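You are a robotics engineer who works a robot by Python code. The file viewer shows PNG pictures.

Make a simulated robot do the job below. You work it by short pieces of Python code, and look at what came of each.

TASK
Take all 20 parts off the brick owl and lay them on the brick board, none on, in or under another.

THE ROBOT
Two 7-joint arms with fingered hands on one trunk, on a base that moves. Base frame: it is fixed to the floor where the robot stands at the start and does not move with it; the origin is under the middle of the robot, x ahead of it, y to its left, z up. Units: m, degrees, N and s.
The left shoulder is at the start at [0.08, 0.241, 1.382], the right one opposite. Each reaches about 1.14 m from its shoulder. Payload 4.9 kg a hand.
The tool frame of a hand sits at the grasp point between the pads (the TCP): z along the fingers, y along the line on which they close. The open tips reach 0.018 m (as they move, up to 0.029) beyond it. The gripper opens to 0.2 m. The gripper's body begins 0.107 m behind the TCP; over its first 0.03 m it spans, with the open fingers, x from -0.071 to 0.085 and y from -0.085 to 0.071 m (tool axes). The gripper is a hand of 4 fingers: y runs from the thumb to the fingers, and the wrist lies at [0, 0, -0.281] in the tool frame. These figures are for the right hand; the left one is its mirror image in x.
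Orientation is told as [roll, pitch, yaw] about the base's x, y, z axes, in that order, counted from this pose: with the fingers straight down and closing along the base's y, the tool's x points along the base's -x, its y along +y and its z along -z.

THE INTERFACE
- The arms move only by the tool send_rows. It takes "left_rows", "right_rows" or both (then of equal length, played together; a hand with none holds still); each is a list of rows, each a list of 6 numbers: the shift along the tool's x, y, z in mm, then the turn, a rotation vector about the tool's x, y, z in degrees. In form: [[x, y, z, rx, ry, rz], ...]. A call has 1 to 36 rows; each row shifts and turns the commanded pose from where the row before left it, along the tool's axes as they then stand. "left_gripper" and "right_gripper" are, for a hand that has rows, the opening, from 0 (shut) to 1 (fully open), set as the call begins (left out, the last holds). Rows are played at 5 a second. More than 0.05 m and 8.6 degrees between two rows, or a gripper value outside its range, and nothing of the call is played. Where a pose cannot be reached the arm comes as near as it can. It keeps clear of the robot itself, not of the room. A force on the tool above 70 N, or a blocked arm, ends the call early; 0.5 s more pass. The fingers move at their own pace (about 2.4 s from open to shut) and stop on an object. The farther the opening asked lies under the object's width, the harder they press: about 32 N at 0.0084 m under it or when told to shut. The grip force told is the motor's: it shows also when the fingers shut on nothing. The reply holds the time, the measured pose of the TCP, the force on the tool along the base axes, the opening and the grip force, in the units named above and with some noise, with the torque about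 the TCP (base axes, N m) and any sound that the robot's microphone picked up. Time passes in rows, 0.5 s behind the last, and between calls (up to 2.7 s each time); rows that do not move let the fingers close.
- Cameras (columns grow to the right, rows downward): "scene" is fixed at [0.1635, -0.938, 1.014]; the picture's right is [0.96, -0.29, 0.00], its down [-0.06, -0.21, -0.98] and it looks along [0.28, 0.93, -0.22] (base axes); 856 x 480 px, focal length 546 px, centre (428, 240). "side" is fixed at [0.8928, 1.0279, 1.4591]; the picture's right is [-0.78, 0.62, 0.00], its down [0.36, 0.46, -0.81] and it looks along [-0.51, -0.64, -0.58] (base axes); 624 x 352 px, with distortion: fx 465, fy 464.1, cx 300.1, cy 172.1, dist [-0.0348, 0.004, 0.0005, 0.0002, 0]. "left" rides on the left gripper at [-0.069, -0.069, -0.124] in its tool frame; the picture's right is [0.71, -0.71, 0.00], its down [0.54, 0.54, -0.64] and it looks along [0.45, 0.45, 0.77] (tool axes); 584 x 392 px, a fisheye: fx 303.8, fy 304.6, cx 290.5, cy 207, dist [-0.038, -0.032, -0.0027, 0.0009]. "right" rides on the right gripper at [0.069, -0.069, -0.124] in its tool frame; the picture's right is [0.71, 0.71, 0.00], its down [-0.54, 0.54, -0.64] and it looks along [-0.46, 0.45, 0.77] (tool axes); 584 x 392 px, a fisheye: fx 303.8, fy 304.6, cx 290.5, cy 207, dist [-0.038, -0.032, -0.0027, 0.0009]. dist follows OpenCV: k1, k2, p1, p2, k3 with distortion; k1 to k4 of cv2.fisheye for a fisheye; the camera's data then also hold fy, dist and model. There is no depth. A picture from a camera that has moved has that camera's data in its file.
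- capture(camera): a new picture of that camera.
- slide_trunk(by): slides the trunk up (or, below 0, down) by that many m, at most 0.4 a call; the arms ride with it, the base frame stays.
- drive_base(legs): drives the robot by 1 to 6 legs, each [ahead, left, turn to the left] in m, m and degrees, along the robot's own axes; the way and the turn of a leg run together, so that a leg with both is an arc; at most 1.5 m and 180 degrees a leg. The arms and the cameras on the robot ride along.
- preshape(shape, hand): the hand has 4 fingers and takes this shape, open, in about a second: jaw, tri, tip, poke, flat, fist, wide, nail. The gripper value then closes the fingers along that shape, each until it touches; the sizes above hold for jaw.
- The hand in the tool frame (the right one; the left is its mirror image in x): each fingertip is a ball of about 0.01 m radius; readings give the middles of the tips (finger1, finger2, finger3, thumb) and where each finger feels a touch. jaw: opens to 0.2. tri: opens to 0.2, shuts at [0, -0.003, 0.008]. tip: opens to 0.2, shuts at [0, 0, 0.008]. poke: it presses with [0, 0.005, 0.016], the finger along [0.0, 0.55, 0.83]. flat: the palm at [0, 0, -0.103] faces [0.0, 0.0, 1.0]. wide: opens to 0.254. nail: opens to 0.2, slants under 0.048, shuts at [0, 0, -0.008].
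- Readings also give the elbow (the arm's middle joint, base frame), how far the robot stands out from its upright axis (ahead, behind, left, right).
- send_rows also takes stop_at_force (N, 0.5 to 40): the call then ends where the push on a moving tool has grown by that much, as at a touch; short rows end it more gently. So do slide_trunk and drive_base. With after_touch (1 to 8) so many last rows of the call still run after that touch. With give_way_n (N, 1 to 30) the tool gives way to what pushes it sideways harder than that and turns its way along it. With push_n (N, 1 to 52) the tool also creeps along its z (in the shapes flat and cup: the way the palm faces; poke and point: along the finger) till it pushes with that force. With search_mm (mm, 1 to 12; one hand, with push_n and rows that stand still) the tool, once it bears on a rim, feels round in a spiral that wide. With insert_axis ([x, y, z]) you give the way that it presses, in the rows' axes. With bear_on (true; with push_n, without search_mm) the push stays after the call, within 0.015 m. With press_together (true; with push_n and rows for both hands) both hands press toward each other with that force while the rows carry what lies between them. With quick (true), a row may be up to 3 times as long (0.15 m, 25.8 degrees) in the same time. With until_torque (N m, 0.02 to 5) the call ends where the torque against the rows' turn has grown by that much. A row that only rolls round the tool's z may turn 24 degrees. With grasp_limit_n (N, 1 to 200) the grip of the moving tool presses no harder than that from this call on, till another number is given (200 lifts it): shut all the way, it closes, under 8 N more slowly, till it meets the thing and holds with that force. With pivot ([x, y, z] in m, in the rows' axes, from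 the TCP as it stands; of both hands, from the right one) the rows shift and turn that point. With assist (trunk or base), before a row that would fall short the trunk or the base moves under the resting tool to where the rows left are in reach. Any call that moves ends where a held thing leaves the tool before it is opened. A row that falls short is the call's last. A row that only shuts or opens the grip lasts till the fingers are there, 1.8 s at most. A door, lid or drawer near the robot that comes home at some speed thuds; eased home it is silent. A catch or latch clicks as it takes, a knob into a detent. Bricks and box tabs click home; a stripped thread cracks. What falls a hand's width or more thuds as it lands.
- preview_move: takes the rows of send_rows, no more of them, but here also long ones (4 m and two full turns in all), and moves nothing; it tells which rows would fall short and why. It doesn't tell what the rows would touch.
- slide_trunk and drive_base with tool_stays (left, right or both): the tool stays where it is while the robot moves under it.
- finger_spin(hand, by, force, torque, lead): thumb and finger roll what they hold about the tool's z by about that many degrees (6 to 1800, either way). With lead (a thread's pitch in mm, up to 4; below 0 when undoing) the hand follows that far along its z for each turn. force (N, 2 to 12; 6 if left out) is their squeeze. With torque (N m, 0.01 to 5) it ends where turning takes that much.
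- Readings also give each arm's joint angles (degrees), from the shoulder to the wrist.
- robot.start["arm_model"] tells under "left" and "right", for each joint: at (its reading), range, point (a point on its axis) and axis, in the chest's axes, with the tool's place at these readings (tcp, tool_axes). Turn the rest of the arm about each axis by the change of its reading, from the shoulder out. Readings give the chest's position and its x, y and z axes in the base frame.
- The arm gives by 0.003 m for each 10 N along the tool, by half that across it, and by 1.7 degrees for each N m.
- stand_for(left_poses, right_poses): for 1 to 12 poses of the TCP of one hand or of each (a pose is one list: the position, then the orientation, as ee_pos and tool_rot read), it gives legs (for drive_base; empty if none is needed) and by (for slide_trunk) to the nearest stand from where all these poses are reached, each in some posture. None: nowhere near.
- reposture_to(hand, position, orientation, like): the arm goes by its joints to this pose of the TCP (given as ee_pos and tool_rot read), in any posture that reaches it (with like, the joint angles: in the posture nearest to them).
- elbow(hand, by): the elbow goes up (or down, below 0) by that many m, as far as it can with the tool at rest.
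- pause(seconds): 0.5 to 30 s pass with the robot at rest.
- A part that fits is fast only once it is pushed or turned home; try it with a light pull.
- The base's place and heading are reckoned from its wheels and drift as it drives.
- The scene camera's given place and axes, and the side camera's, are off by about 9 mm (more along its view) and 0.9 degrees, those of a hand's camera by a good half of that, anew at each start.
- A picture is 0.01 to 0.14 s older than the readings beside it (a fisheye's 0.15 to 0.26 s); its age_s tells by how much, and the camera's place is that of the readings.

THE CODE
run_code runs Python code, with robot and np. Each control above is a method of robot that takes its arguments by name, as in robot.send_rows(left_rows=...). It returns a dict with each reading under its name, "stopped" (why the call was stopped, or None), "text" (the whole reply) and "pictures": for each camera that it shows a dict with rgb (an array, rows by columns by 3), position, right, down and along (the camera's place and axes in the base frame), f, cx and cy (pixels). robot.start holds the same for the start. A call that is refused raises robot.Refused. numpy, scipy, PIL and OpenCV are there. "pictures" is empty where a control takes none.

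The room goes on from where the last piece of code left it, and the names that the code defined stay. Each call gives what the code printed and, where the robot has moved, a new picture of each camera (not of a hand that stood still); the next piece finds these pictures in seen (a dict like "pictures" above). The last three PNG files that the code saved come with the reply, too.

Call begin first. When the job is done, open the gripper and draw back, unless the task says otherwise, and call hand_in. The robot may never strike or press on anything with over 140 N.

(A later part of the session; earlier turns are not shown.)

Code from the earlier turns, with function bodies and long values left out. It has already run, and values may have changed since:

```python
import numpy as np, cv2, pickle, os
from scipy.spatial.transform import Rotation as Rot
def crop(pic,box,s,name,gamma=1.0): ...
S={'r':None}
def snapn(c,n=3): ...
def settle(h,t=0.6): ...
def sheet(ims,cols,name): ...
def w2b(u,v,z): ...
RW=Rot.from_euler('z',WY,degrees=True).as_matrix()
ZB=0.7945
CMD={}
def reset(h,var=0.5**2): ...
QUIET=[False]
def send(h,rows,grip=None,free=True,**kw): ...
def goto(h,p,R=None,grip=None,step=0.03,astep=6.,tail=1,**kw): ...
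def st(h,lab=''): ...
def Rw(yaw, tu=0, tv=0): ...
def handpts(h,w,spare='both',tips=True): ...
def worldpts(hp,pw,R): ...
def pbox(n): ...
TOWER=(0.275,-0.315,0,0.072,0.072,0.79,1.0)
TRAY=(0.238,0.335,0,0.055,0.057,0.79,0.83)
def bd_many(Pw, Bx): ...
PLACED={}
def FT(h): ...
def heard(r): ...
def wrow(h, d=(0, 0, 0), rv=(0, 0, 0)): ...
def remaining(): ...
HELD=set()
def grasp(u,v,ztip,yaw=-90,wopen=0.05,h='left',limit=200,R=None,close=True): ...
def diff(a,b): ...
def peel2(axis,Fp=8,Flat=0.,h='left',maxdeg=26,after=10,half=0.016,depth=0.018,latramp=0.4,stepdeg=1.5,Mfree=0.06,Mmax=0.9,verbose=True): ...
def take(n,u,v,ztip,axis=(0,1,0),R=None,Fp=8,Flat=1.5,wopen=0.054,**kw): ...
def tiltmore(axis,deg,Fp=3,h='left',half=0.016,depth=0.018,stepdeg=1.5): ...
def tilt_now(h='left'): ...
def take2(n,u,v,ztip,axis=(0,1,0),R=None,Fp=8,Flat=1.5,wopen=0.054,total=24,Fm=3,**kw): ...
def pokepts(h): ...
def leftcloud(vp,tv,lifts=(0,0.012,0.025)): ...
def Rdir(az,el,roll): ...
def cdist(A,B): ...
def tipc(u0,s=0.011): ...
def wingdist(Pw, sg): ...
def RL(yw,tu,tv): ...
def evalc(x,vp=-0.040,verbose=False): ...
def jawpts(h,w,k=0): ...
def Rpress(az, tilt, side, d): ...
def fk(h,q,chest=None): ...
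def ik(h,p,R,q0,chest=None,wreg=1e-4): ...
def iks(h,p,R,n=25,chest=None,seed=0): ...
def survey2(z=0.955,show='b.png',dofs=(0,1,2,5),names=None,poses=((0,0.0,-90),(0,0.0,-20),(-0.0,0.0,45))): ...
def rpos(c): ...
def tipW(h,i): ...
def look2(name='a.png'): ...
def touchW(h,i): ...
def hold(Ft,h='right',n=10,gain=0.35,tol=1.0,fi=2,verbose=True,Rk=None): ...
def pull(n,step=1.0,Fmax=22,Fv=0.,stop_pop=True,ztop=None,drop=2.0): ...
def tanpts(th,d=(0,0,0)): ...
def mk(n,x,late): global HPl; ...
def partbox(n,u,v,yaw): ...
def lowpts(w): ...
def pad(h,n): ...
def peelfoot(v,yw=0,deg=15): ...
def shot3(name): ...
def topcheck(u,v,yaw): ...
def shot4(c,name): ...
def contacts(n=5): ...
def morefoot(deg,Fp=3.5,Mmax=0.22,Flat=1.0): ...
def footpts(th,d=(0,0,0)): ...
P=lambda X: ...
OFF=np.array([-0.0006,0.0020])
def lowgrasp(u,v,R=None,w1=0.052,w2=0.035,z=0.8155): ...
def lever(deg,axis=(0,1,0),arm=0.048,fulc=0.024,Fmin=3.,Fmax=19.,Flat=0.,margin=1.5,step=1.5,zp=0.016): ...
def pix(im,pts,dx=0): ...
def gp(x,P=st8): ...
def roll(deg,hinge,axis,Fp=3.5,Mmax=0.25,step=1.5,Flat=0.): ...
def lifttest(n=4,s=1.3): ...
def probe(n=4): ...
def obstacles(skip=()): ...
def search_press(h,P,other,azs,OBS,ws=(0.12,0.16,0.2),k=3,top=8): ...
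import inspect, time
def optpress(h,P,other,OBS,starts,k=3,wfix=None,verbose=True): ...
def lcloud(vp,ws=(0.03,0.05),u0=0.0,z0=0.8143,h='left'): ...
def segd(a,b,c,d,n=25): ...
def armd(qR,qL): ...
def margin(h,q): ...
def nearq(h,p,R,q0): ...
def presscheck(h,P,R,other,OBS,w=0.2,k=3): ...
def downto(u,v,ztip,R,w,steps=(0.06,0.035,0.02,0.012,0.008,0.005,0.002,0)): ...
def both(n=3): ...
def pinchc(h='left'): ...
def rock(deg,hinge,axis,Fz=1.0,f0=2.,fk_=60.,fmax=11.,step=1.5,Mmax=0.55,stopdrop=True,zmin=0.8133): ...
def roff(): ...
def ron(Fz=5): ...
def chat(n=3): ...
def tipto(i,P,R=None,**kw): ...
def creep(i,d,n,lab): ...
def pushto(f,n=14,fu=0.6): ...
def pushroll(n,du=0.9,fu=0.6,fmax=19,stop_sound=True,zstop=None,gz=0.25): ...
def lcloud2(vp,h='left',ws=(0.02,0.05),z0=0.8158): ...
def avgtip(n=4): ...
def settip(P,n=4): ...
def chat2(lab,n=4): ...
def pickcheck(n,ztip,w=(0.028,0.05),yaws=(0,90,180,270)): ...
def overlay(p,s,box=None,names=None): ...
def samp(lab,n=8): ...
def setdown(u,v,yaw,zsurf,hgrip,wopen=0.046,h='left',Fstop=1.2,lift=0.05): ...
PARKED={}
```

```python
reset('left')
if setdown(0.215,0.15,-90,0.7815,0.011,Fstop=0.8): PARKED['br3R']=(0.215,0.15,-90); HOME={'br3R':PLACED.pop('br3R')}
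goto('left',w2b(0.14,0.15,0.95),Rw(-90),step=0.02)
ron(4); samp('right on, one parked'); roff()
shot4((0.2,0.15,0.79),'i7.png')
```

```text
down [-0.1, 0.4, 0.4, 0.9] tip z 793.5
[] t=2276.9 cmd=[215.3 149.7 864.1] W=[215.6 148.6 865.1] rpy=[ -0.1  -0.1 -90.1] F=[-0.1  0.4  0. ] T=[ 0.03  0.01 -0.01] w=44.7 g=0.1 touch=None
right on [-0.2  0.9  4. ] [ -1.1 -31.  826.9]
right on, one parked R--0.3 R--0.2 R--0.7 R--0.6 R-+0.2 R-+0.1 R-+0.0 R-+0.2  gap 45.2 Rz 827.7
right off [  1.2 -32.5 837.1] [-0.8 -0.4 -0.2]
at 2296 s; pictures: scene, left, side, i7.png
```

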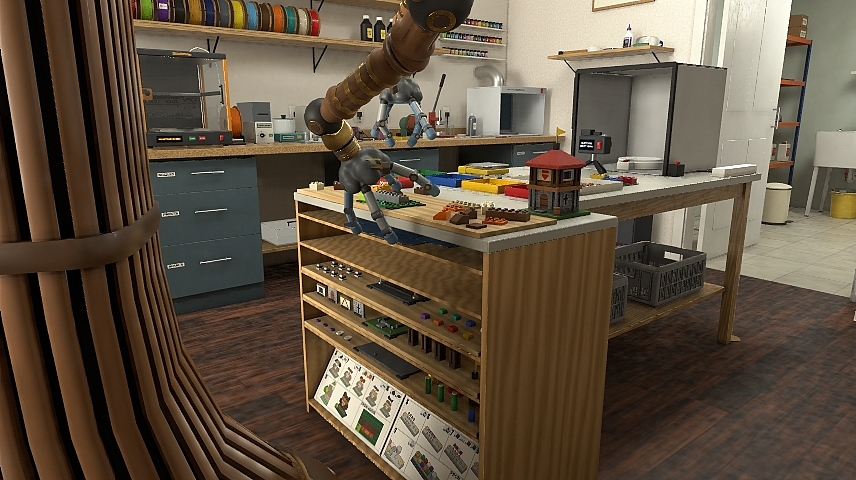

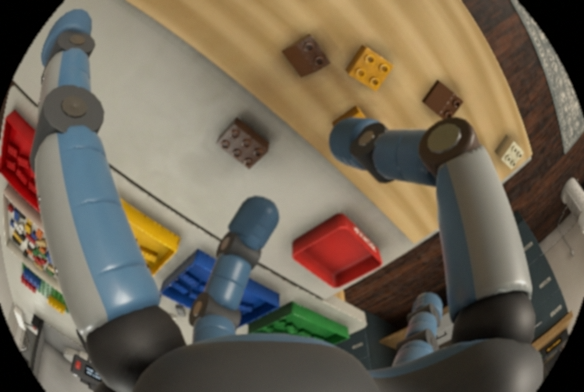

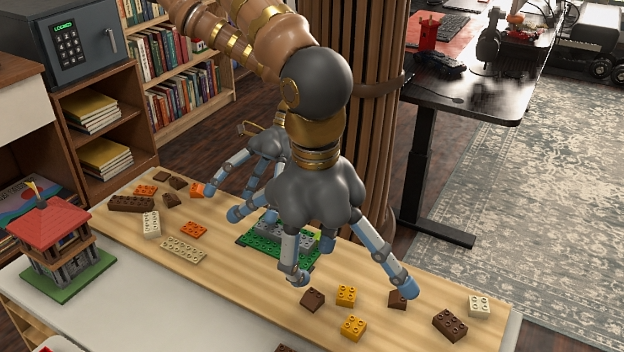

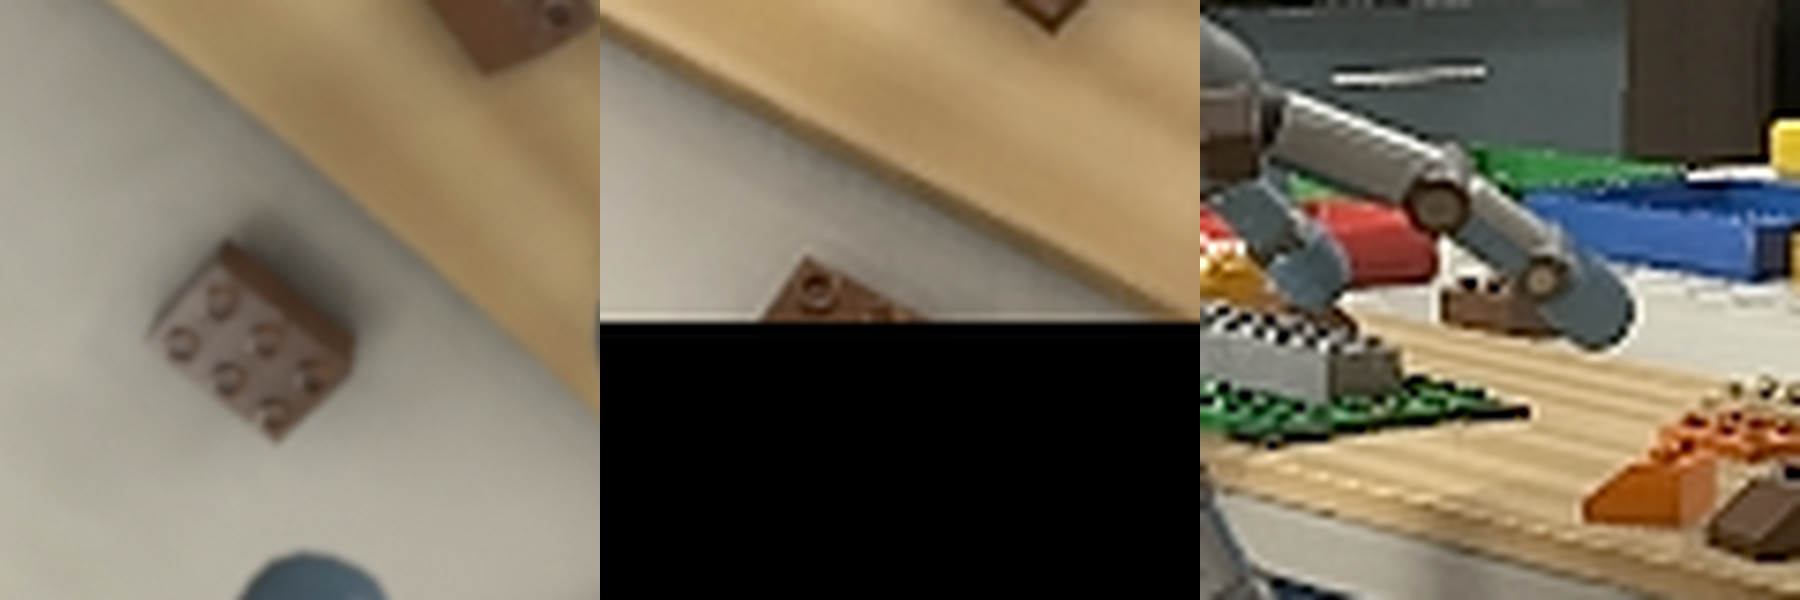

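```python
ZT=0.7818
def allobs(skip=()):
    O=[partbox(k,*PLACED[k]) for k in PLACED if k not in skip]
    for k in PARKED:
        if k not in skip: b=list(partbox(k,*PARKED[k])); b[5]+=ZT-ZB; b[6]+=ZT-ZB; O.append(tuple(b))
    return np.array(O+[TOWER,TRAY]+[pbox(k) for k in remaining() if k not in skip and k not in PARKED]+[(0,0,0,.055,.087,ZB,0.8035)])
def handclear(u,v,ztip,yaw,skip=(),board=False,w=(0.02,0.046)):
    O=allobs(skip)
    if board: O=np.vstack([O,[(0.046,0,0,.114,.42,0.7,ZB)]])
    return min(bd_many(worldpts(handpts('left',ww),np.array([u,v,ztip+0.008]),Rw(yaw))[None],O).min() for ww in w)
print(TRAY,TOWER,[k for k in remaining()])
HELD.add('br3R') if isinstance(HELD,set) else HELD.append('br3R')
print(remaining())
for n in ['wingR','yelR','yelL','earL','br3L','cr2']:
    u,v,y=PLACED[n]; print(n,[(round((y+d+180)%360-180),round(handclear(u,v,ZB+0.012,y+d,(n,))*1000,1)) for d in (0,90)])
def T4(lab):
    send('left',[[0]*6]*3,grip=0.45); goto('left',w2b(0.015,0.012,0.90),Rw(-90),step=0.02); ron(4)
    tipto(3,(-0.040,0.008,0.84),step=0.012); tipto(3,(-0.040,0.008,0.8185),step=0.006); c=creep(3,(0,0,-1.2),8,lab)
    goto('left',w2b(0.015,0.012,0.90),Rw(-90),step=0.015); roff(); return c
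T4('base stud, 1 parked')
```

```text
(0.238, 0.335, 0, 0.055, 0.057, 0.79, 0.83) (0.275, -0.315, 0, 0.072, 0.072, 0.79, 1.0) ['br3R', 'greyR', 'greyL', 'lime']
['greyR', 'greyL', 'lime']
wingR [(-10, np.float64(11.3)), (80, np.float64(-6.7))]
yelR [(16, np.float64(-1.1)), (106, np.float64(-1.5))]
yelL [(-95, np.float64(-7.2)), (-5, np.float64(-1.3))]
earL [(-71, np.float64(-14.2)), (19, np.float64(7.2))]
br3L [(-115, np.float64(-8.3)), (-25, np.float64(5.1))]
cr2 [(20, np.float64(11.4)), (110, np.float64(-14.2))]
right on [-0.5  0.5  3.6] [ -0.5 -33.  826.1]
base stud, 1 parked
    [-40.    6.9 818. ] [-0.3 -0.   0.1] None R [-0.   1.5  3. ] 
    [-39.2   8.9 816.3] [-0.2  0.  -0.1] None R [-0.3  1.7  3. ] 
    [-40.2   7.8 816.9] [ 0.1  0.3 -0.2] None R [-0.1  1.4  3.3] 
    [-40.1   7.6 814.7] [0.  0.  0.2] None R [0.8 1.4 2.9] 
    [-40.7   8.2 812.5] [0.2 0.1 0.6] None R [-0.8  0.1  1.7] CHATTER
right off [  0.8 -32.3 836.6] [-0.2  0.1  0. ]
at 2324 s; pictures: scene, left, side
```

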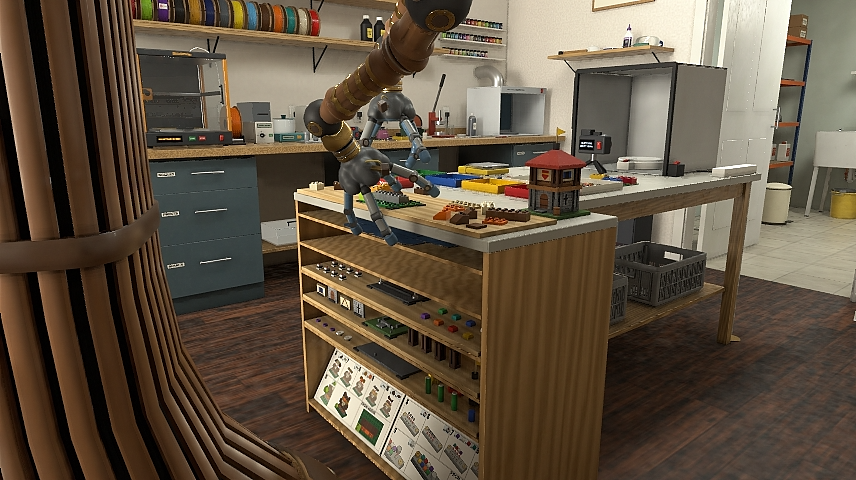

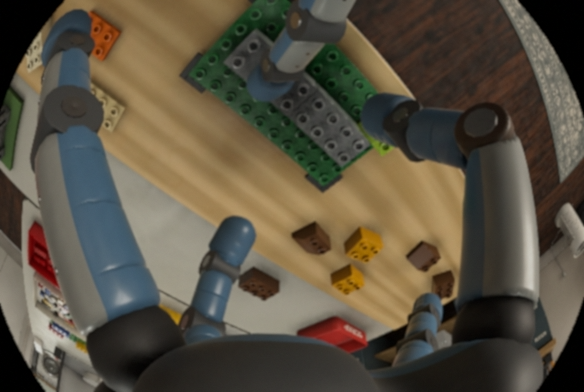

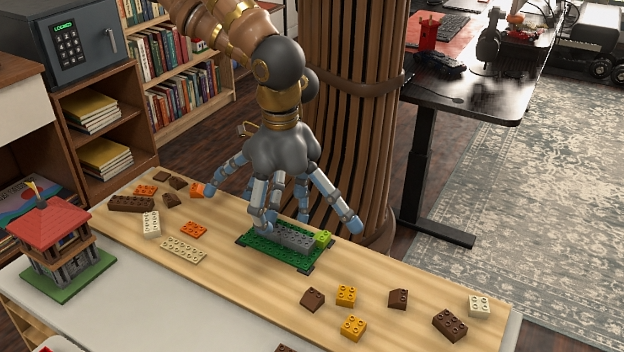

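```python
def freespot(n,cands):
    best=None
    for u,v in cands:
        d=handclear(u,v,ZT+0.011,-90,(n,),board=False); PARKED[n]=(u,v,-90)
        d2=min([handclear(PARKED[k][0],PARKED[k][1],ZT+0.011,-90,(k,n) if False else (k,)) for k in PARKED if k!=n]+[1])
        d3=min([max(abs(u-PARKED[k][0])-0.032,abs(v-PARKED[k][1])-0.04) for k in PARKED if k!=n]+[1]); del PARKED[n]
        if min(d,d2)>0.006 and d3>0.008: return (u,v)
    return None
CANDS=[(0.215,0.10),(0.215,-0.08),(0.215,-0.125),(0.285,0.03),(0.285,-0.02),(0.285,0.075),(0.285,-0.07),(0.285,0.12),(0.215,0.20)]
def park(n,dy=0,offx=0.0):
    u,v,y=PLACED[n]; y=(y+dy+180)%360-180; cl=handclear(u,v,ZB+0.012,y,(n,)); sp=freespot(n,CANDS); print(n,'clear %.1f'%(cl*1000),'spot',sp)
    if cl<0.003 or sp is None: return False
    reset('left')
    if not grasp(u+offx*np.cos(np.radians(y)),v+offx*np.sin(np.radians(y)),ZB+0.0125,yaw=y,wopen=0.046,limit=8): return False
    send('left',[wrow('left',(0,0,4))]*3+[wrow('left',(0,0,10))]*4+[[0]*6]*2,free=False); st('left')
    if touchW('left',1) is None and S['r']['left_grip_width']<0.008: print('empty'); return False
    HELD.add(n) if isinstance(HELD,set) else HELD.append(n); HOME[n]=PLACED.pop(n)
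    if setdown(sp[0],sp[1],-90,ZT,0.011,Fstop=0.8): PARKED[n]=(sp[0],sp[1],-90); return True
    print('still holding'); return False
print(type(HELD),park('cr2'))
shot4((0.215,0.1,0.79),'i8.png')
```

```text
cr2 clear 11.4 spot None
<class 'set'> False
at 2325 s; pictures: scene, side, i8.png
```

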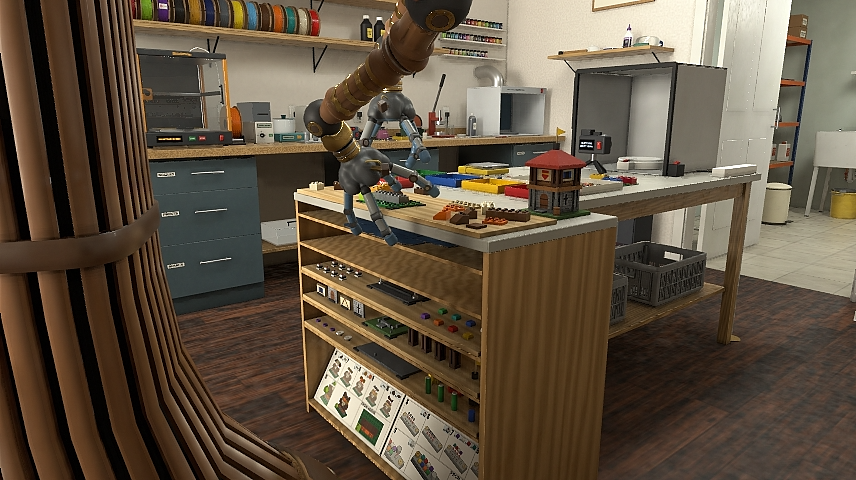

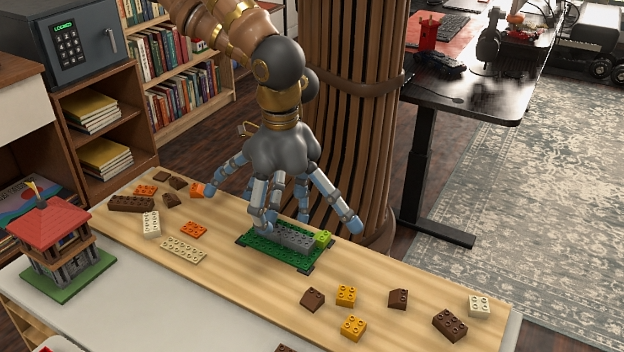

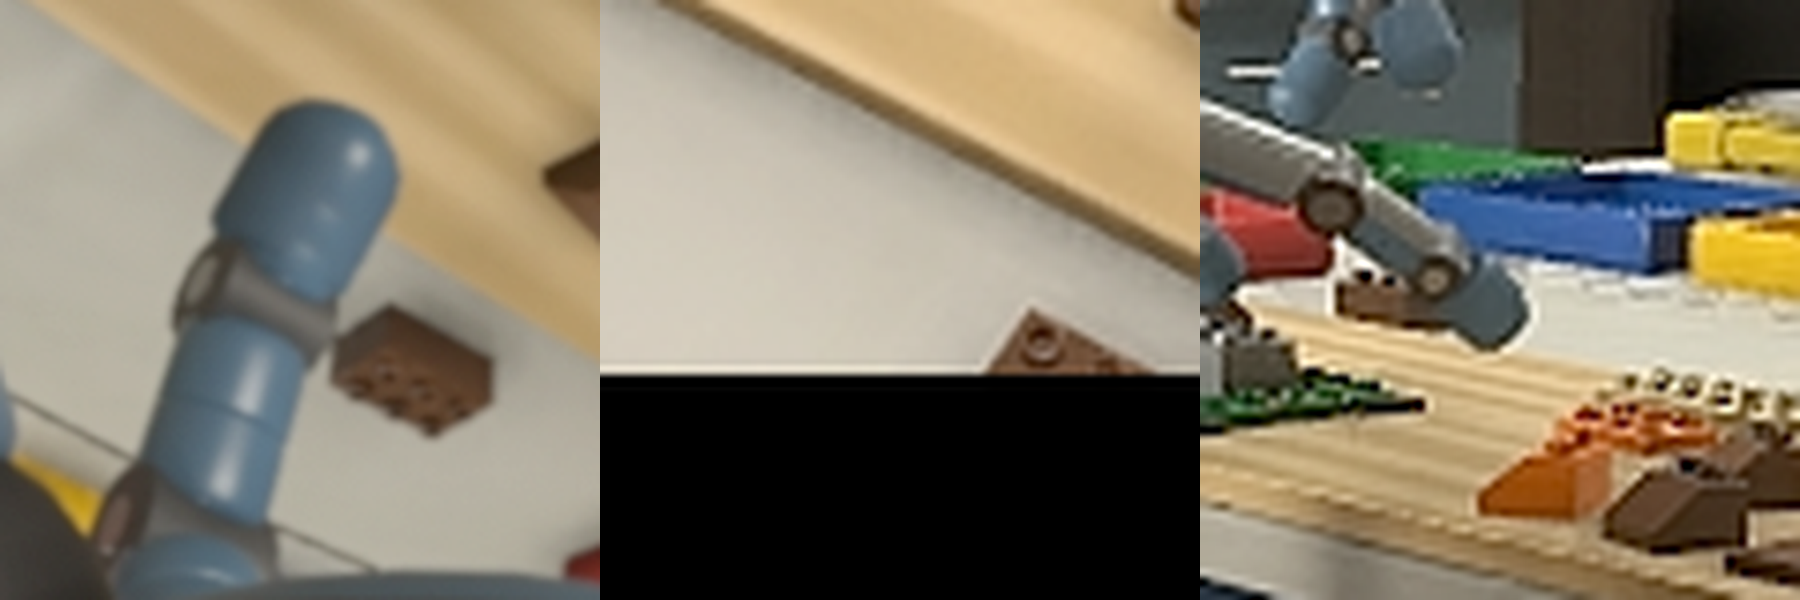

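```python
s0=robot.start['pictures']['scene']; s2=snapn('scene',3)
sheet([crop(s0,(290,140,620,230),5.4,None),crop(s2,(290,140,620,230),5.4,None)],1,'i9.png')
def pairclear(a,pa,b,pb):
    bx=list(partbox(b,*pb)); bx[5]+=ZT-ZB; bx[6]+=ZT-ZB
    return min(bd_many(worldpts(handpts('left',ww),np.array([pa[0],pa[1],ZT+0.019]),Rw(pa[2]))[None],np.array([bx])).min() for ww in (0.02,0.046))
def freespot(n,cands):
    for u,v in cands:
        d=handclear(u,v,ZT+0.011,-90,(n,))
        d2=min([pairclear(k,PARKED[k],n,(u,v,-90)) for k in PARKED if k!=n]+[1])
        d3=min([max(abs(u-PARKED[k][0])-0.032,abs(v-PARKED[k][1])-0.04) for k in PARKED if k!=n]+[1])
        if min(d,d2)>0.006 and d3>0.004: return (u,v)
print(freespot('cr2',CANDS))
```

```text
(0.215, 0.1)
at 2325 s; pictures: i9.png
```

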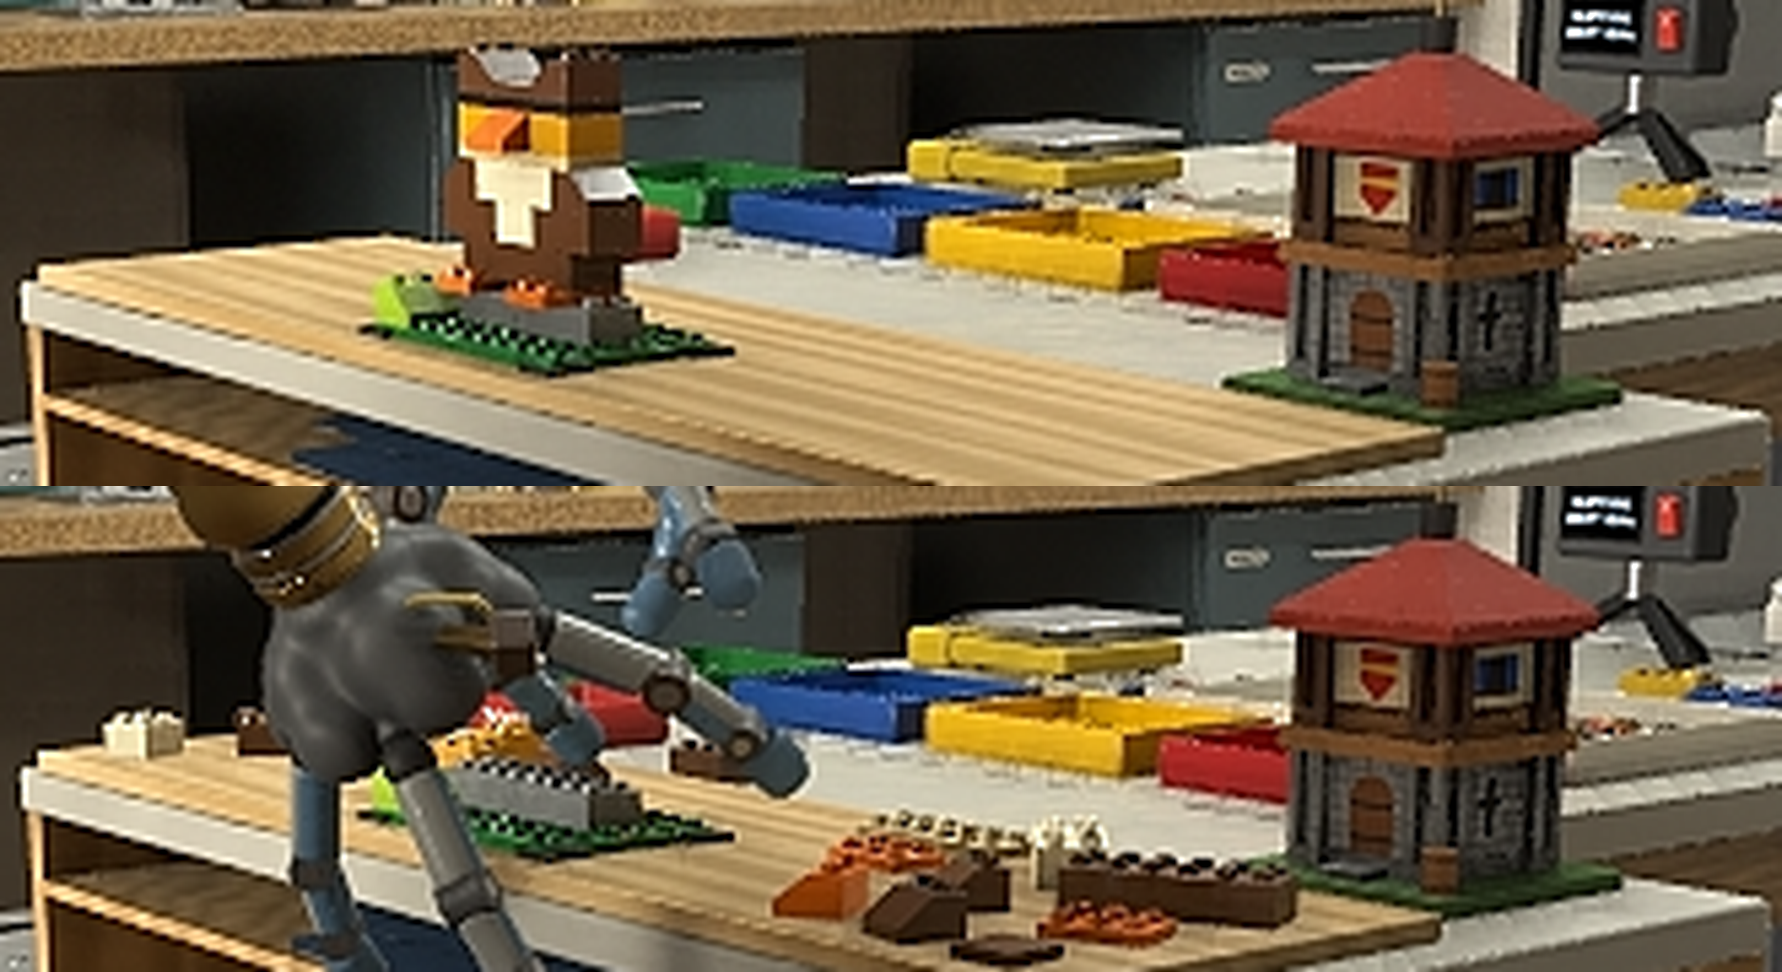

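```python
ok=park('cr2')
if ok: ok=park('wingR',offx=0.0)
goto('left',w2b(0.14,0.05,0.95),Rw(-90),step=0.02); print(PARKED)
shot4((0.215,0.03,0.79),'j1.png')
```

```text
cr2 clear 11.4 spot (0.215, 0.1)
at t=2334.8 cmd=[-29.3 377.5 813.5] W=[-29.6 377.9 813.1] rpy=[ 0.2  0.1 20.2] F=[-0.1  0.9  0.4] T=[ 0.02 -0.02 -0.03] w=46.2 g=0.0 touch=None
shut t=2336.7 cmd=[-29.3 377.5 813.5] W=[-29.7 378.  813.1] rpy=[ 0.2  0.1 20.2] F=[-0.1  0.1  0. ] T=[-0.   -0.01  0.  ] w=28.3 g=8.1 touch=[None, [-0.8, 16.3, 7.9], None, [0.1, -16.5, 8.4]]
 t=2338.7 cmd=[-29.3 377.5 865.5] W=[-30.2 377.4 866. ] rpy=[-0.1 -0.1 20.1] F=[-0.4 -0.2  0.2] T=[-0.02 -0.    0.  ] w=28.1 g=8.0 touch=[None, [-0.7, 16.4, 8.3], None, [0.2, -15.8, 8.4]]
down [0.2, 0.2, 0.1, -0.1, -0.0, -0.4, 0.2, 0.8] tip z 792.9
[] t=2360.1 cmd=[215.   99.8 861.1] W=[215.6  99.5 862.7] rpy=[  0.1  -0.  -90.1] F=[ 0.2 -0.4 -0.3] T=[-0.01  0.    0.03] w=46.2 g=0.1 touch=None
wingR clear -8.5 spot (0.285, 0.03)
{'br3R': (0.215, 0.15, -90), 'cr2': (0.215, 0.1, -90)}
at 2362 s; pictures: scene, left, side, j1.png
```

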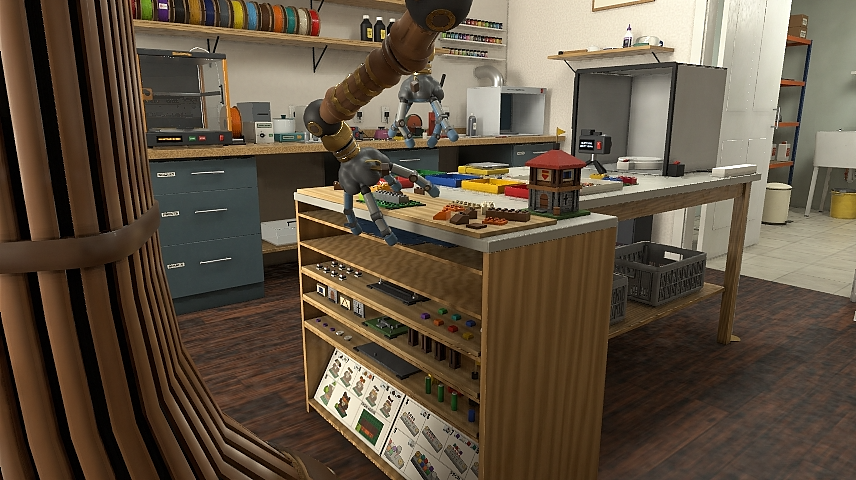

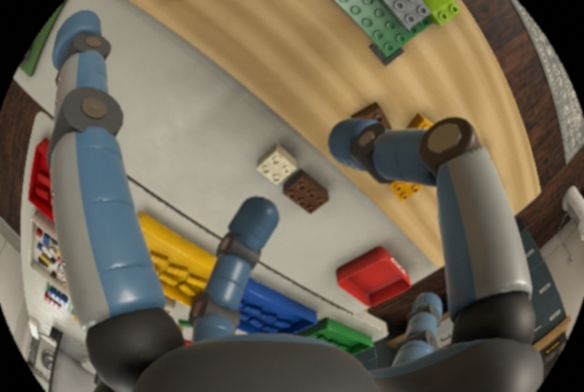

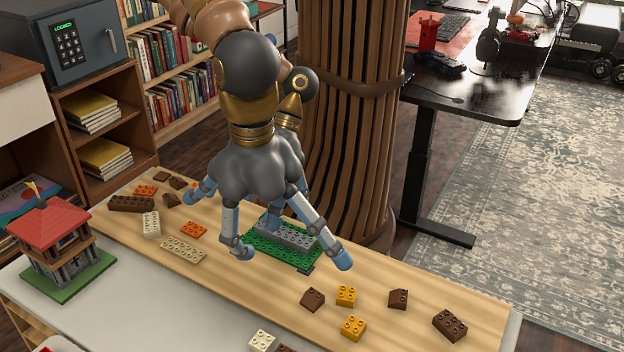

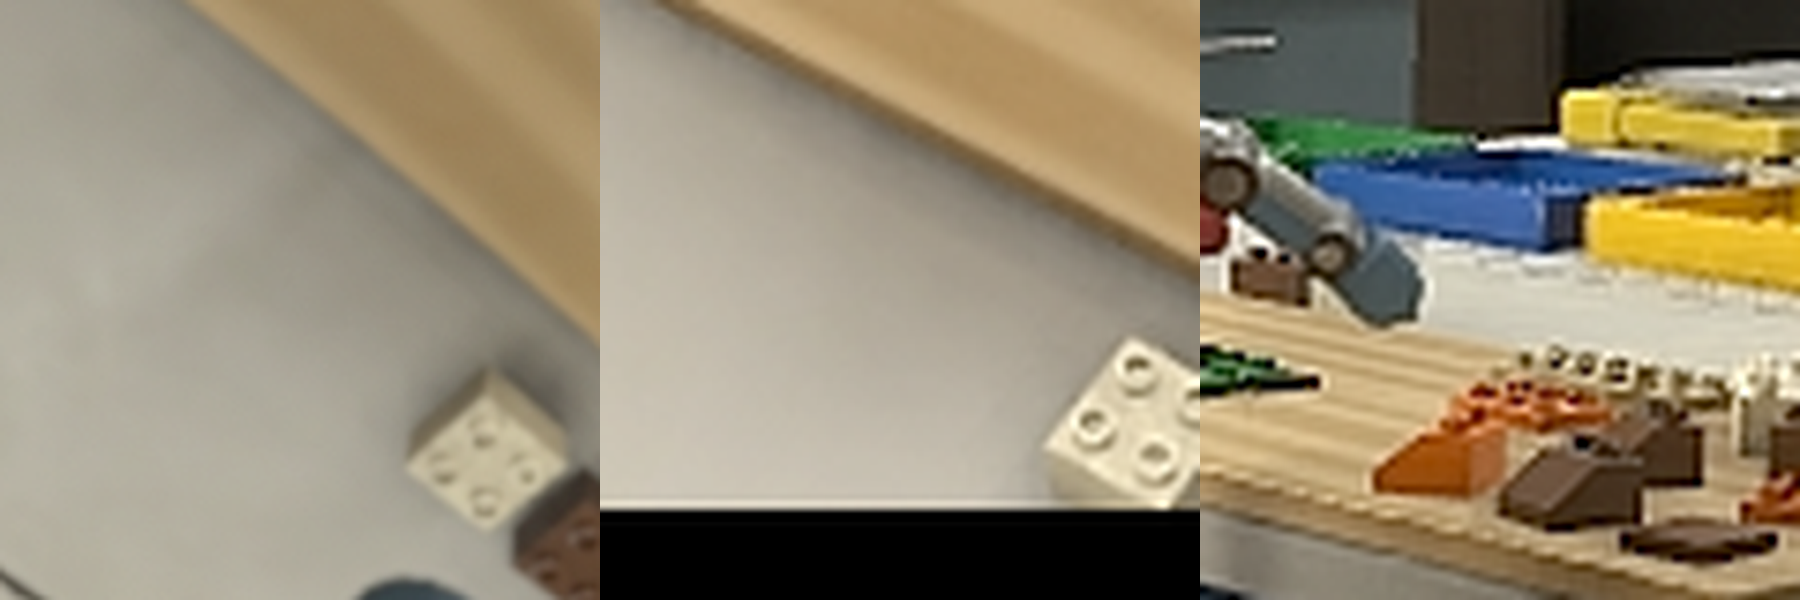

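```python
for n in ['wingR','yelR','yelL','earL','br3L']:
    u,v,y=PLACED[n]; print(n,[(round((y+d+180)%360-180),round(handclear(u,v,ZB+0.012,y+d,(n,))*1000,1)) for d in (0,90)])
CANDS=[(0.215,-0.08),(0.285,0.03),(0.285,-0.025),(0.285,0.08),(0.285,-0.07),(0.285,0.12)]
ok=park('earL')
print(ok,PARKED)
```

```text
wingR [(-10, np.float64(-8.5)), (80, np.float64(-6.7))]
yelR [(16, np.float64(-1.1)), (106, np.float64(-1.5))]
yelL [(-95, np.float64(-7.2)), (-5, np.float64(-1.3))]
earL [(-71, np.float64(-0.9)), (19, np.float64(7.2))]
br3L [(-115, np.float64(11.4)), (-25, np.float64(5.1))]
earL clear -0.9 spot (0.285, 0.03)
False {'br3R': (0.215, 0.15, -90), 'cr2': (0.215, 0.1, -90)}
at 2362 s; pictures: none, as the robot has not moved
```

```python
ok=park('br3L'); print(ok,PARKED)
if ok: T4('base stud, 3 parked')
```

```text
br3L clear 11.4 spot (0.285, 0.03)
at t=2370.8 cmd=[ 33.7 349.5 813.6] W=[ 33.2 349.9 813.2] rpy=[   0.2   -0.1 -115.1] F=[-0.1 -0.5  0.8] T=[ 0.03 -0.01  0.02] w=46.2 g=0.1 touch=None
shut t=2372.9 cmd=[ 33.7 349.5 813.6] W=[ 33.3 349.8 813.5] rpy=[   0.2   -0.1 -115.1] F=[-0.1 -0.2  0.1] T=[-0.   -0.01  0.  ] w=28.8 g=7.6 touch=[None, [0.1, 14.9, 7.2], None, [-0.7, -16.3, 7.5]]
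 t=2374.9 cmd=[ 33.7 349.5 865.6] W=[ 34.1 349.6 865.2] rpy=[   0.3   -0.1 -115.1] F=[0.4 0.2 0.5] T=[-0.03  0.01 -0.01] w=28.8 g=7.7 touch=[None, [-0.2, 15.2, 7.6], None, [-0.3, -17.0, 8.3]]
down [0.2, -0.3, 0.3, 0.1, -0.1, 0.8, 1.4] tip z 793.4
[] t=2395.7 cmd=[284.7  29.8 861.8] W=[286.2  28.7 862.1] rpy=[  0.1   0.3 -89.8] F=[ 0.1  0.8 -0.2] T=[-0.01  0.01  0.02] w=46.9 g=0.0 touch=None
True {'br3R': (0.215, 0.15, -90), 'cr2': (0.215, 0.1, -90), 'br3L': (0.285, 0.03, -90)}
right on [-0.1  0.3  3.2] [  1.3 -33.  827.8]
base stud, 3 parked
    [-41.2   7.2 816.6] [-0.4 -0.3 -0.1] None R [1.3 1.7 4.7] 
    [-40.4   7.  816.5] [-0.2 -0.4 -0. ] None R [0.8 1.7 4.4] 
    [-41.    6.6 815.6] [-0.  -0.6 -0.2] None R [0.7 1.8 3.5] 
    [-40.    7.5 814.1] [0.1 0.4 0.1] None R [1.  2.5 4.5] 
    [-41.8   8.1 812.9] [ 0.2 -0.3  0.7] [-44.5  10.3 801.7] R [1.  1.8 4.1] 
    [-41.    7.3 812.3] [-1.1 -0.   0.7] [-42.8   8.9 802.6] R [0.4 1.8 4.5] 
    [-41.2   7.9 812.2] [-1.5 -0.2  3.5] [-42.4   7.4 802.7] R [1.5 2.3 4.2] 
right off [ -0.1 -32.6 838. ] [ 0.3  0.5 -0.7]
at 2428 s; pictures: scene, left, side
```

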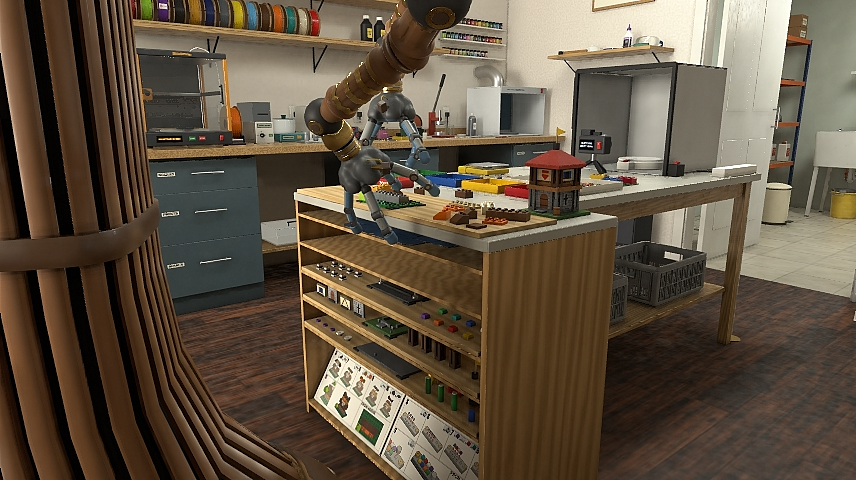

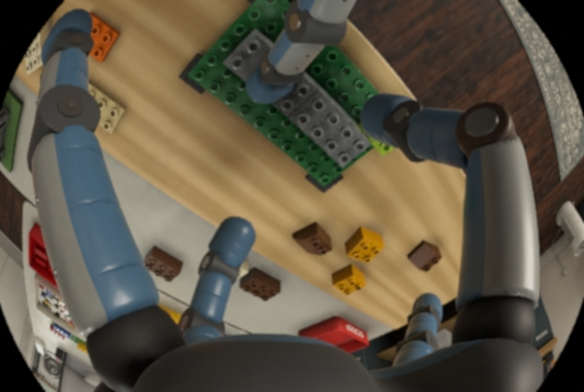

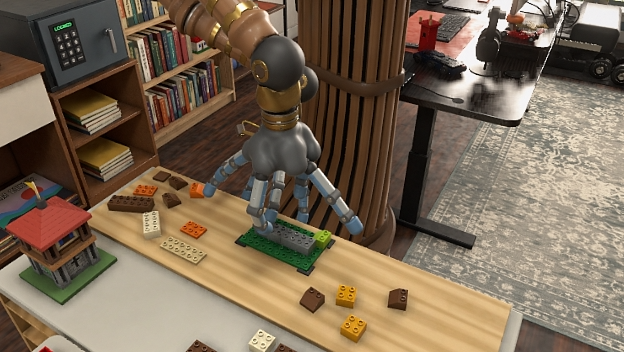

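```python
def bestgrip(n,pos,zs,dys=(0,),w=(0.026,0.043),extra=()):
    u,v,y=pos; O=allobs((n,)); O=np.vstack([O]+[np.array([e]) for e in extra]); out=[]
    for dy in dys:
        for ddy in (-5,0,5):
            for lean in (-4,-2,0,2,4):
                for ox in (-0.004,0,0.004):
                    yy=y+dy+ddy; R=Rw(yy)@Rot.from_rotvec([0,lean,0],degrees=True).as_matrix(); c=np.array([u+ox*np.cos(np.radians(y+dy)),v+ox*np.sin(np.radians(y+dy)),zs+0.0125])
                    Q=[worldpts(handpts('left',ww),c-(RW.T@R)[:,2]*0.008,R) for ww in w]
                    d=min(bd_many(q[None],O).min() for q in Q)
                    sp=np.vstack(Q); sp=sp[np.linalg.norm(sp[:,:2]-c[:2],axis=1)>0.08]
                    dg=bd_many(sp[None],np.array([(0.046,0,0,.114,.42,0.7,ZB),(0.3,0,0,.385,.46,0.0,ZT)])).min()
                    out.append((min(d,dg+0.002,0.006)-abs(ddy)*1e-4-abs(lean)*1e-4-abs(ox)*0.1,d,dg,(yy+180)%360-180,lean,ox,c))
    out.sort(key=lambda o:-o[0]); return out[0]
for n,dys in (('earL',(0,)),('yelR',(0,90)),('yelL',(0,90)),('wingR',(0,))):
    o=bestgrip(n,PLACED[n],ZB,dys); print(n,np.round(np.array(o[:6])*[1000,1000,1000,1,1,1000],1))
```

```text
earL [  2.9   3.8   2.5 -76.1   0.    4. ]
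yelR [ 4.9  6.   6.4 11.3  2.  -4. ]
yelL [5.3 7.2 6.5 0.4 2.  0. ]
wingR [-4.   0.1 -5.6 -9.6 -4.   0. ]
at 2428 s; pictures: none, as the robot has not moved
```

```python
def pick(n,pos,zs,dys=(0,),limit=8,minclear=0.003,wopen=0.043):
    o=bestgrip(n,pos,zs,dys); print(n,np.round(np.array(o[:6])*[1000,1000,1000,1,1,1000],1))
    if o[1]<minclear or o[2]<0.001: return None
    R=Rw(o[3])@Rot.from_rotvec([0,o[4],0],degrees=True).as_matrix(); reset('left')
    if not grasp(o[6][0],o[6][1],o[6][2],R=R,wopen=wopen,limit=limit): return None
    send('left',[wrow('left',(0,0,4))]*3+[wrow('left',(0,0,10))]*4+[[0]*6]*2,free=False); st('left')
    if S['r']['left_grip_width']<0.008: print('empty'); return None
    return o
def park2(n,dys=(0,)):
    sp=freespot(n,CANDS); print('spot',sp)
    if sp is None: return False
    o=pick(n,PLACED[n],ZB,dys)
    if o is None: return False
    HELD.add(n); HOME[n]=PLACED.pop(n)
    if setdown(sp[0],sp[1],-90,ZT,0.011,Fstop=0.8): PARKED[n]=(sp[0],sp[1]-o[5]*0,-90); OX[n]=o[5]; return True
    print('still holding'); return False
OX={}
CANDS=[(0.215,-0.08),(0.285,-0.025),(0.285,0.08),(0.285,0.085),(0.215,-0.04),(0.215,-0.09),(0.285,-0.07),(0.285,0.12)]
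ok=park2('yelL',(0,90))
if ok: ok=park2('yelR',(0,90))
goto('left',w2b(0.16,0.0,0.95),Rw(-90),step=0.02); print(ok,PARKED)
for n,dys in (('earL',(0,)),('wingR',(0,))):
    o=bestgrip(n,PLACED[n],ZB,dys); print(n,np.round(np.array(o[:6])*[1000,1000,1000,1,1,1000],1),freespot(n,CANDS))
```

```text
spot (0.285, -0.025)
yelL [5.3 7.2 6.5 0.4 2.  0. ]
at t=2437.1 cmd=[121.6 213.8 813.6] W=[121.4 214.2 813.7] rpy=[0.4 2.1 0.6] F=[-0.1 -0.3  0.5] T=[-0.02 -0.    0.  ] w=42.6 g=0.1 touch=None
shut t=2438.9 cmd=[121.6 213.8 813.6] W=[121.3 213.1 812.9] rpy=[0.4 2.1 0.6] F=[ 0.1 -0.1  0. ] T=[ 0.02 -0.02 -0.03] w=29.0 g=7.8 touch=[None, [0.1, 16.0, 8.3], None, [0.2, -15.7, 8.9]]
 t=2440.9 cmd=[121.6 213.8 865.6] W=[121.8 214.8 866. ] rpy=[0.2 2.3 0.3] F=[-0.1  0.1  0.5] T=[-0.02  0.01  0.02] w=29.0 g=8.3 touch=[None, [-0.5, 15.5, 8.3], None, [0.1, -15.9, 8.1]]
down [-0.4, 0.0, -0.4, -0.1, 0.0, -0.1, 0.4, 1.3] tip z 793.4
[] t=2461.4 cmd=[285.1 -25.3 860.9] W=[286.5 -25.1 860.8] rpy=[ -0.2   0.1 -89.9] F=[ 0.1 -0.   0.3] T=[0.04 0.04 0.  ] w=47.0 g=0.1 touch=None
spot None
False {'br3R': (0.215, 0.15, -90), 'cr2': (0.215, 0.1, -90), 'br3L': (0.285, 0.03, -90), 'yelL': (0.285, -0.025, -90)}
earL [  2.9   3.8   2.5 -76.1   0.    4. ] None
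wingR [-4.   0.1 -5.6 -9.6 -4.   0. ] None
at 2464 s; pictures: scene, left, side
```

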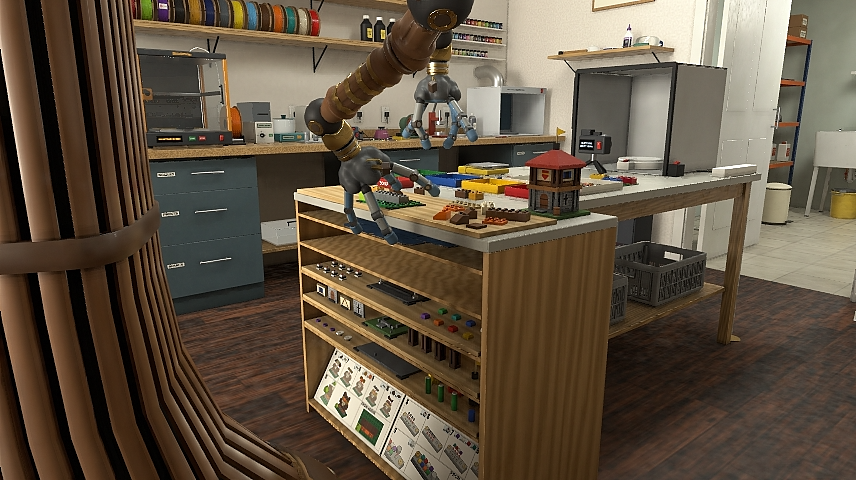

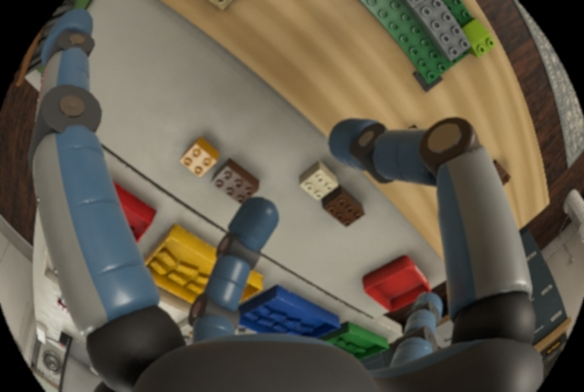

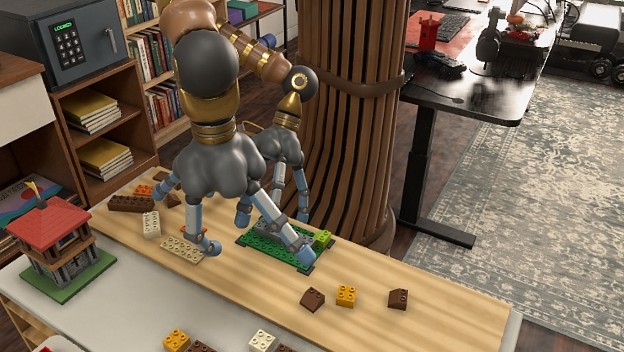

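```python
def freespot(n,cands=None,yaws=(-90,-75,-105),verbose=False):
    best=None; O=allobs((n,)); Bd=np.array([(0.046,0,0,.114,.42,0.7,ZB)]); a,b=partbox(n,0,0,0)[3:5]
    Qs={y:np.vstack([worldpts(handpts('left',ww),np.array([0,0,ZT+0.019]),Rw(y)) for ww in (0.024,0.046)]) for y in yaws}
    for y in yaws:
        c,s_=np.cos(np.radians(y)),np.sin(np.radians(y)); Pp=np.array([[c*i*a-s_*j*b,s_*i*a+c*j*b,ZT+0.005,0] for i in np.linspace(-1,1,5) for j in (-1,0,1)])
        for u in np.arange(0.21,0.311,0.0125):
            for v in np.arange(-0.13,0.2,0.01):
                sh=np.array([u,v,0,0]); d=bd_many((Qs[y]+sh)[None],np.vstack([O,Bd])).min(); d3=bd_many((Pp+sh)[None],O).min()
                sc=min(d,d3-0.004,0.012)-abs(y+90)*1e-4-(u-0.21)*0.02
                if best is None or sc>best[0]: best=(sc,u,v,y,d,d3)
    if verbose: print(np.round(best,4))
    return tuple(float(x) for x in best[1:4]) if min(best[4],best[5]-0.004)>0.006 else None
def park2(n,dys=(0,)):
    sp=freespot(n,verbose=True)
    if sp is None: return False
    o=pick(n,PLACED[n],ZB,dys)
    if o is None: return False
    HELD.add(n); HOME[n]=PLACED.pop(n)
    if setdown(sp[0],sp[1],sp[2],ZT,0.011,Fstop=0.8): PARKED[n]=sp; OX[n]=o[5]; return True
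    print('still holding'); return False
ok=park2('yelR',(0,90))
if ok: ok=park2('earL')
goto('left',w2b(0.16,0.0,0.95),Rw(-90),step=0.02); print(ok,PARKED)
```

```text
[  0.0085   0.31     0.09   -75.       0.013    0.0164]
yelR [ 4.9  6.   6.4 11.3  2.  -4. ]
at t=2472.8 cmd=[ 61.7 170.6 813.6] W=[ 62.2 170.2 813.7] rpy=[ 0.1  1.9 11.3] F=[-0.   0.5  0.1] T=[-0.04 -0.    0.01] w=43.7 g=0.1 touch=None
shut t=2474.7 cmd=[ 61.7 170.6 813.6] W=[ 62.3 170.1 813.8] rpy=[ 0.1  1.9 11.3] F=[-0.3 -0.3  0.1] T=[-0.06  0.02 -0.01] w=29.5 g=8.1 touch=[None, [-1.2, 16.5, 7.0], None, [0.7, -16.1, 8.5]]
 t=2476.6 cmd=[ 61.7 170.6 865.6] W=[ 62.6 169.6 864.1] rpy=[ 0.2  1.9 11.3] F=[0.  0.2 0.1] T=[-0.04 -0.03  0.03] w=29.5 g=8.4 touch=[None, [-0.5, 16.1, 6.6], None, [1.5, -16.2, 8.4]]
down [0.3, 0.1, -0.6, -0.2, -0.3, -0.1, 1.4] tip z 791.7
[] t=2496.7 cmd=[310.5  89.8 861.8] W=[311.1  91.2 862.3] rpy=[ -0.1   0.  -75. ] F=[-1.1 -0.2  0.3] T=[-0.01  0.   -0.04] w=47.1 g=0.0 touch=None
[  0.0082   0.2225  -0.08   -75.       0.01     0.0402]
earL [  4.1   4.1   2.5 -71.1   0.    0. ]
at t=2507.0 cmd=[ 25.5 250.3 813.5] W=[ 24.9 249.7 812.9] rpy=[  0.   0. -71.] F=[ 0.2 -0.1  0.6] T=[-0.05 -0.01  0.  ] w=43.1 g=0.0 touch=None
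shut t=2508.9 cmd=[ 25.5 250.3 813.5] W=[ 24.9 249.7 813. ] rpy=[  0.   0. -71.] F=[-0.1 -0.2  0.1] T=[-0.01 -0.01  0.01] w=28.1 g=7.6 touch=[None, [1.3, 15.6, 7.6], None, [0.2, -15.4, 7.9]]
 t=2511.2 cmd=[ 25.5 250.3 865.5] W=[ 25.6 250.6 864.8] rpy=[  0.   0. -71.] F=[-0.   0.1 -0. ] T=[ 0.01 -0.    0.03] w=28.1 g=8.0 touch=[None, [0.2, 16.2, 7.7], None, [0.8, -15.3, 8.1]]
down [-0.2, -0.1, -0.1, -0.1, -0.4, 0.0, 0.5, 3.2] tip z 792.0
[] t=2531.4 cmd=[222.4 -79.8 860.9] W=[221.6 -81.2 860.1] rpy=[  0.1  -0.  -75.1] F=[-0.4  0.5 -0.1] T=[-0.01 -0.02  0.  ] w=45.6 g=0.0 touch=None
True {'br3R': (0.215, 0.15, -90), 'cr2': (0.215, 0.1, -90), 'br3L': (0.285, 0.03, -90), 'yelL': (0.285, -0.025, -90), 'yelR': (0.31000000000000005, 0.08999999999999989, -75.0), 'earL': (0.2225, -0.08000000000000003, -75.0)}
at 2533 s; pictures: scene, side
```

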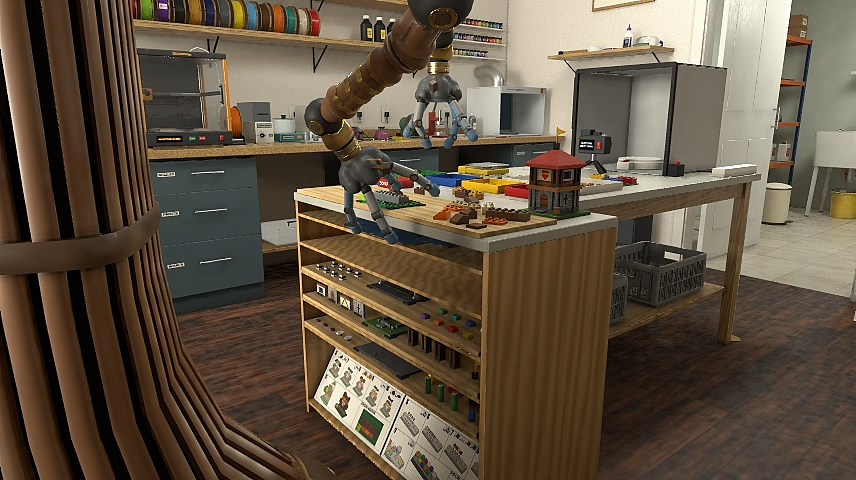

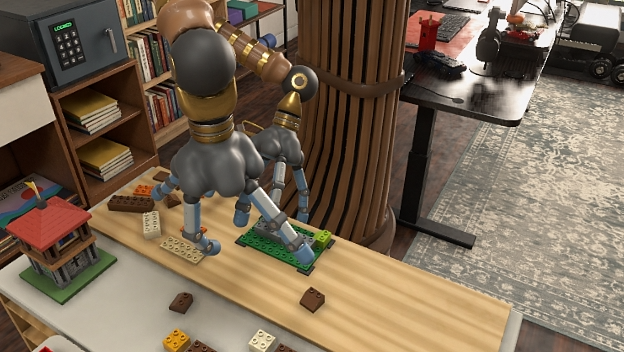

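```python
OFF[:]=(0.0,0.0); PP0=np.array([0,-0.032,0.830])
goto('left',w2b(0.0,0.014,0.90),Rw(-90),grip=0.22,step=0.02)
ron(24); both(1)
ok=downto(0.0,0.014,0.8165,Rw(-90),0.044,steps=(0.04,0.025,0.015,0.008,0.004,0))
settip((0.0,0.014,0.8142)); both(1)
send('left',[[0]*6]*6,grip=0.0,grasp_limit_n=8,free=False); probe(1); both(1); print(np.round(tipW('left',1)*1000,1),S['r']['left_elbow'],S['r']['right_elbow'])
```

```text
right on [ 0.3  0.2 23.2] [ -0.8 -29.9 825.9]
  R [ 0.5  0.9 23.9] [ 0.2  1.3 23.7] [ 1.99 -1.7  -0.02] [ -0.8 -29.7 826.2] [  4.5 -21.8 821.3] | L [-0.1 -0.1  0.1] [ 0.5 -0.3  0.5] [ 0.    0.04 -0.02] [-32.8  15.3 893.2] None None
at t=2558.9 cmd=[  0.1  14.1 824.6] W=[  0.4  14.7 825.1] rpy=[ -0.   -0.  -90.2] F=[ 0.1 -0.1  0.1] T=[-0.01  0.01 -0.03] w=44.7 g=0.2 touch=None
settip corr [-0.2 -0.7 -2.5]
  R [ 2.1  3.2 24.2] [ 1.7  2.9 24. ] [ 2.   -1.66  0.06] [ -0.3 -29.8 827.3] [  5.2 -22.4 822.7] | L [-0.2 -0.4  0.3] [0.6 0.1 0. ] [-0.01  0.01 -0.01] [-32.2  13.3 812.7] None None
   w 37.7 g 7.6 gap 36.2 tipz [8.4 8.2] F [-0.4 -0.7 -0.1] T [-0.   -0.01 -0.01] [None, array([ 28.9,   8.7, 801.4]), None, array([-28.7,   8.8, 801.8])] []
  R [ 2.1  3.  24.4] [ 2.6  1.8 24.9] [ 1.97 -1.67  0.03] [ -0.3 -29.9 827.3] [  4.9 -21.6 822. ] | L [0.4 0.3 0.2] [-0.6 -0.1  0.2] [0.01 0.01 0.04] [-26.8  12.6 812.5] [-29.8   9.3 802. ] [ 28.9   8.4 801.8]
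[ 29.4  13.3 812.3] [0.5207, 0.1609, 1.364] [0.4407, -0.0478, 1.2036]
at 2565 s; pictures: scene, right, left, side
```

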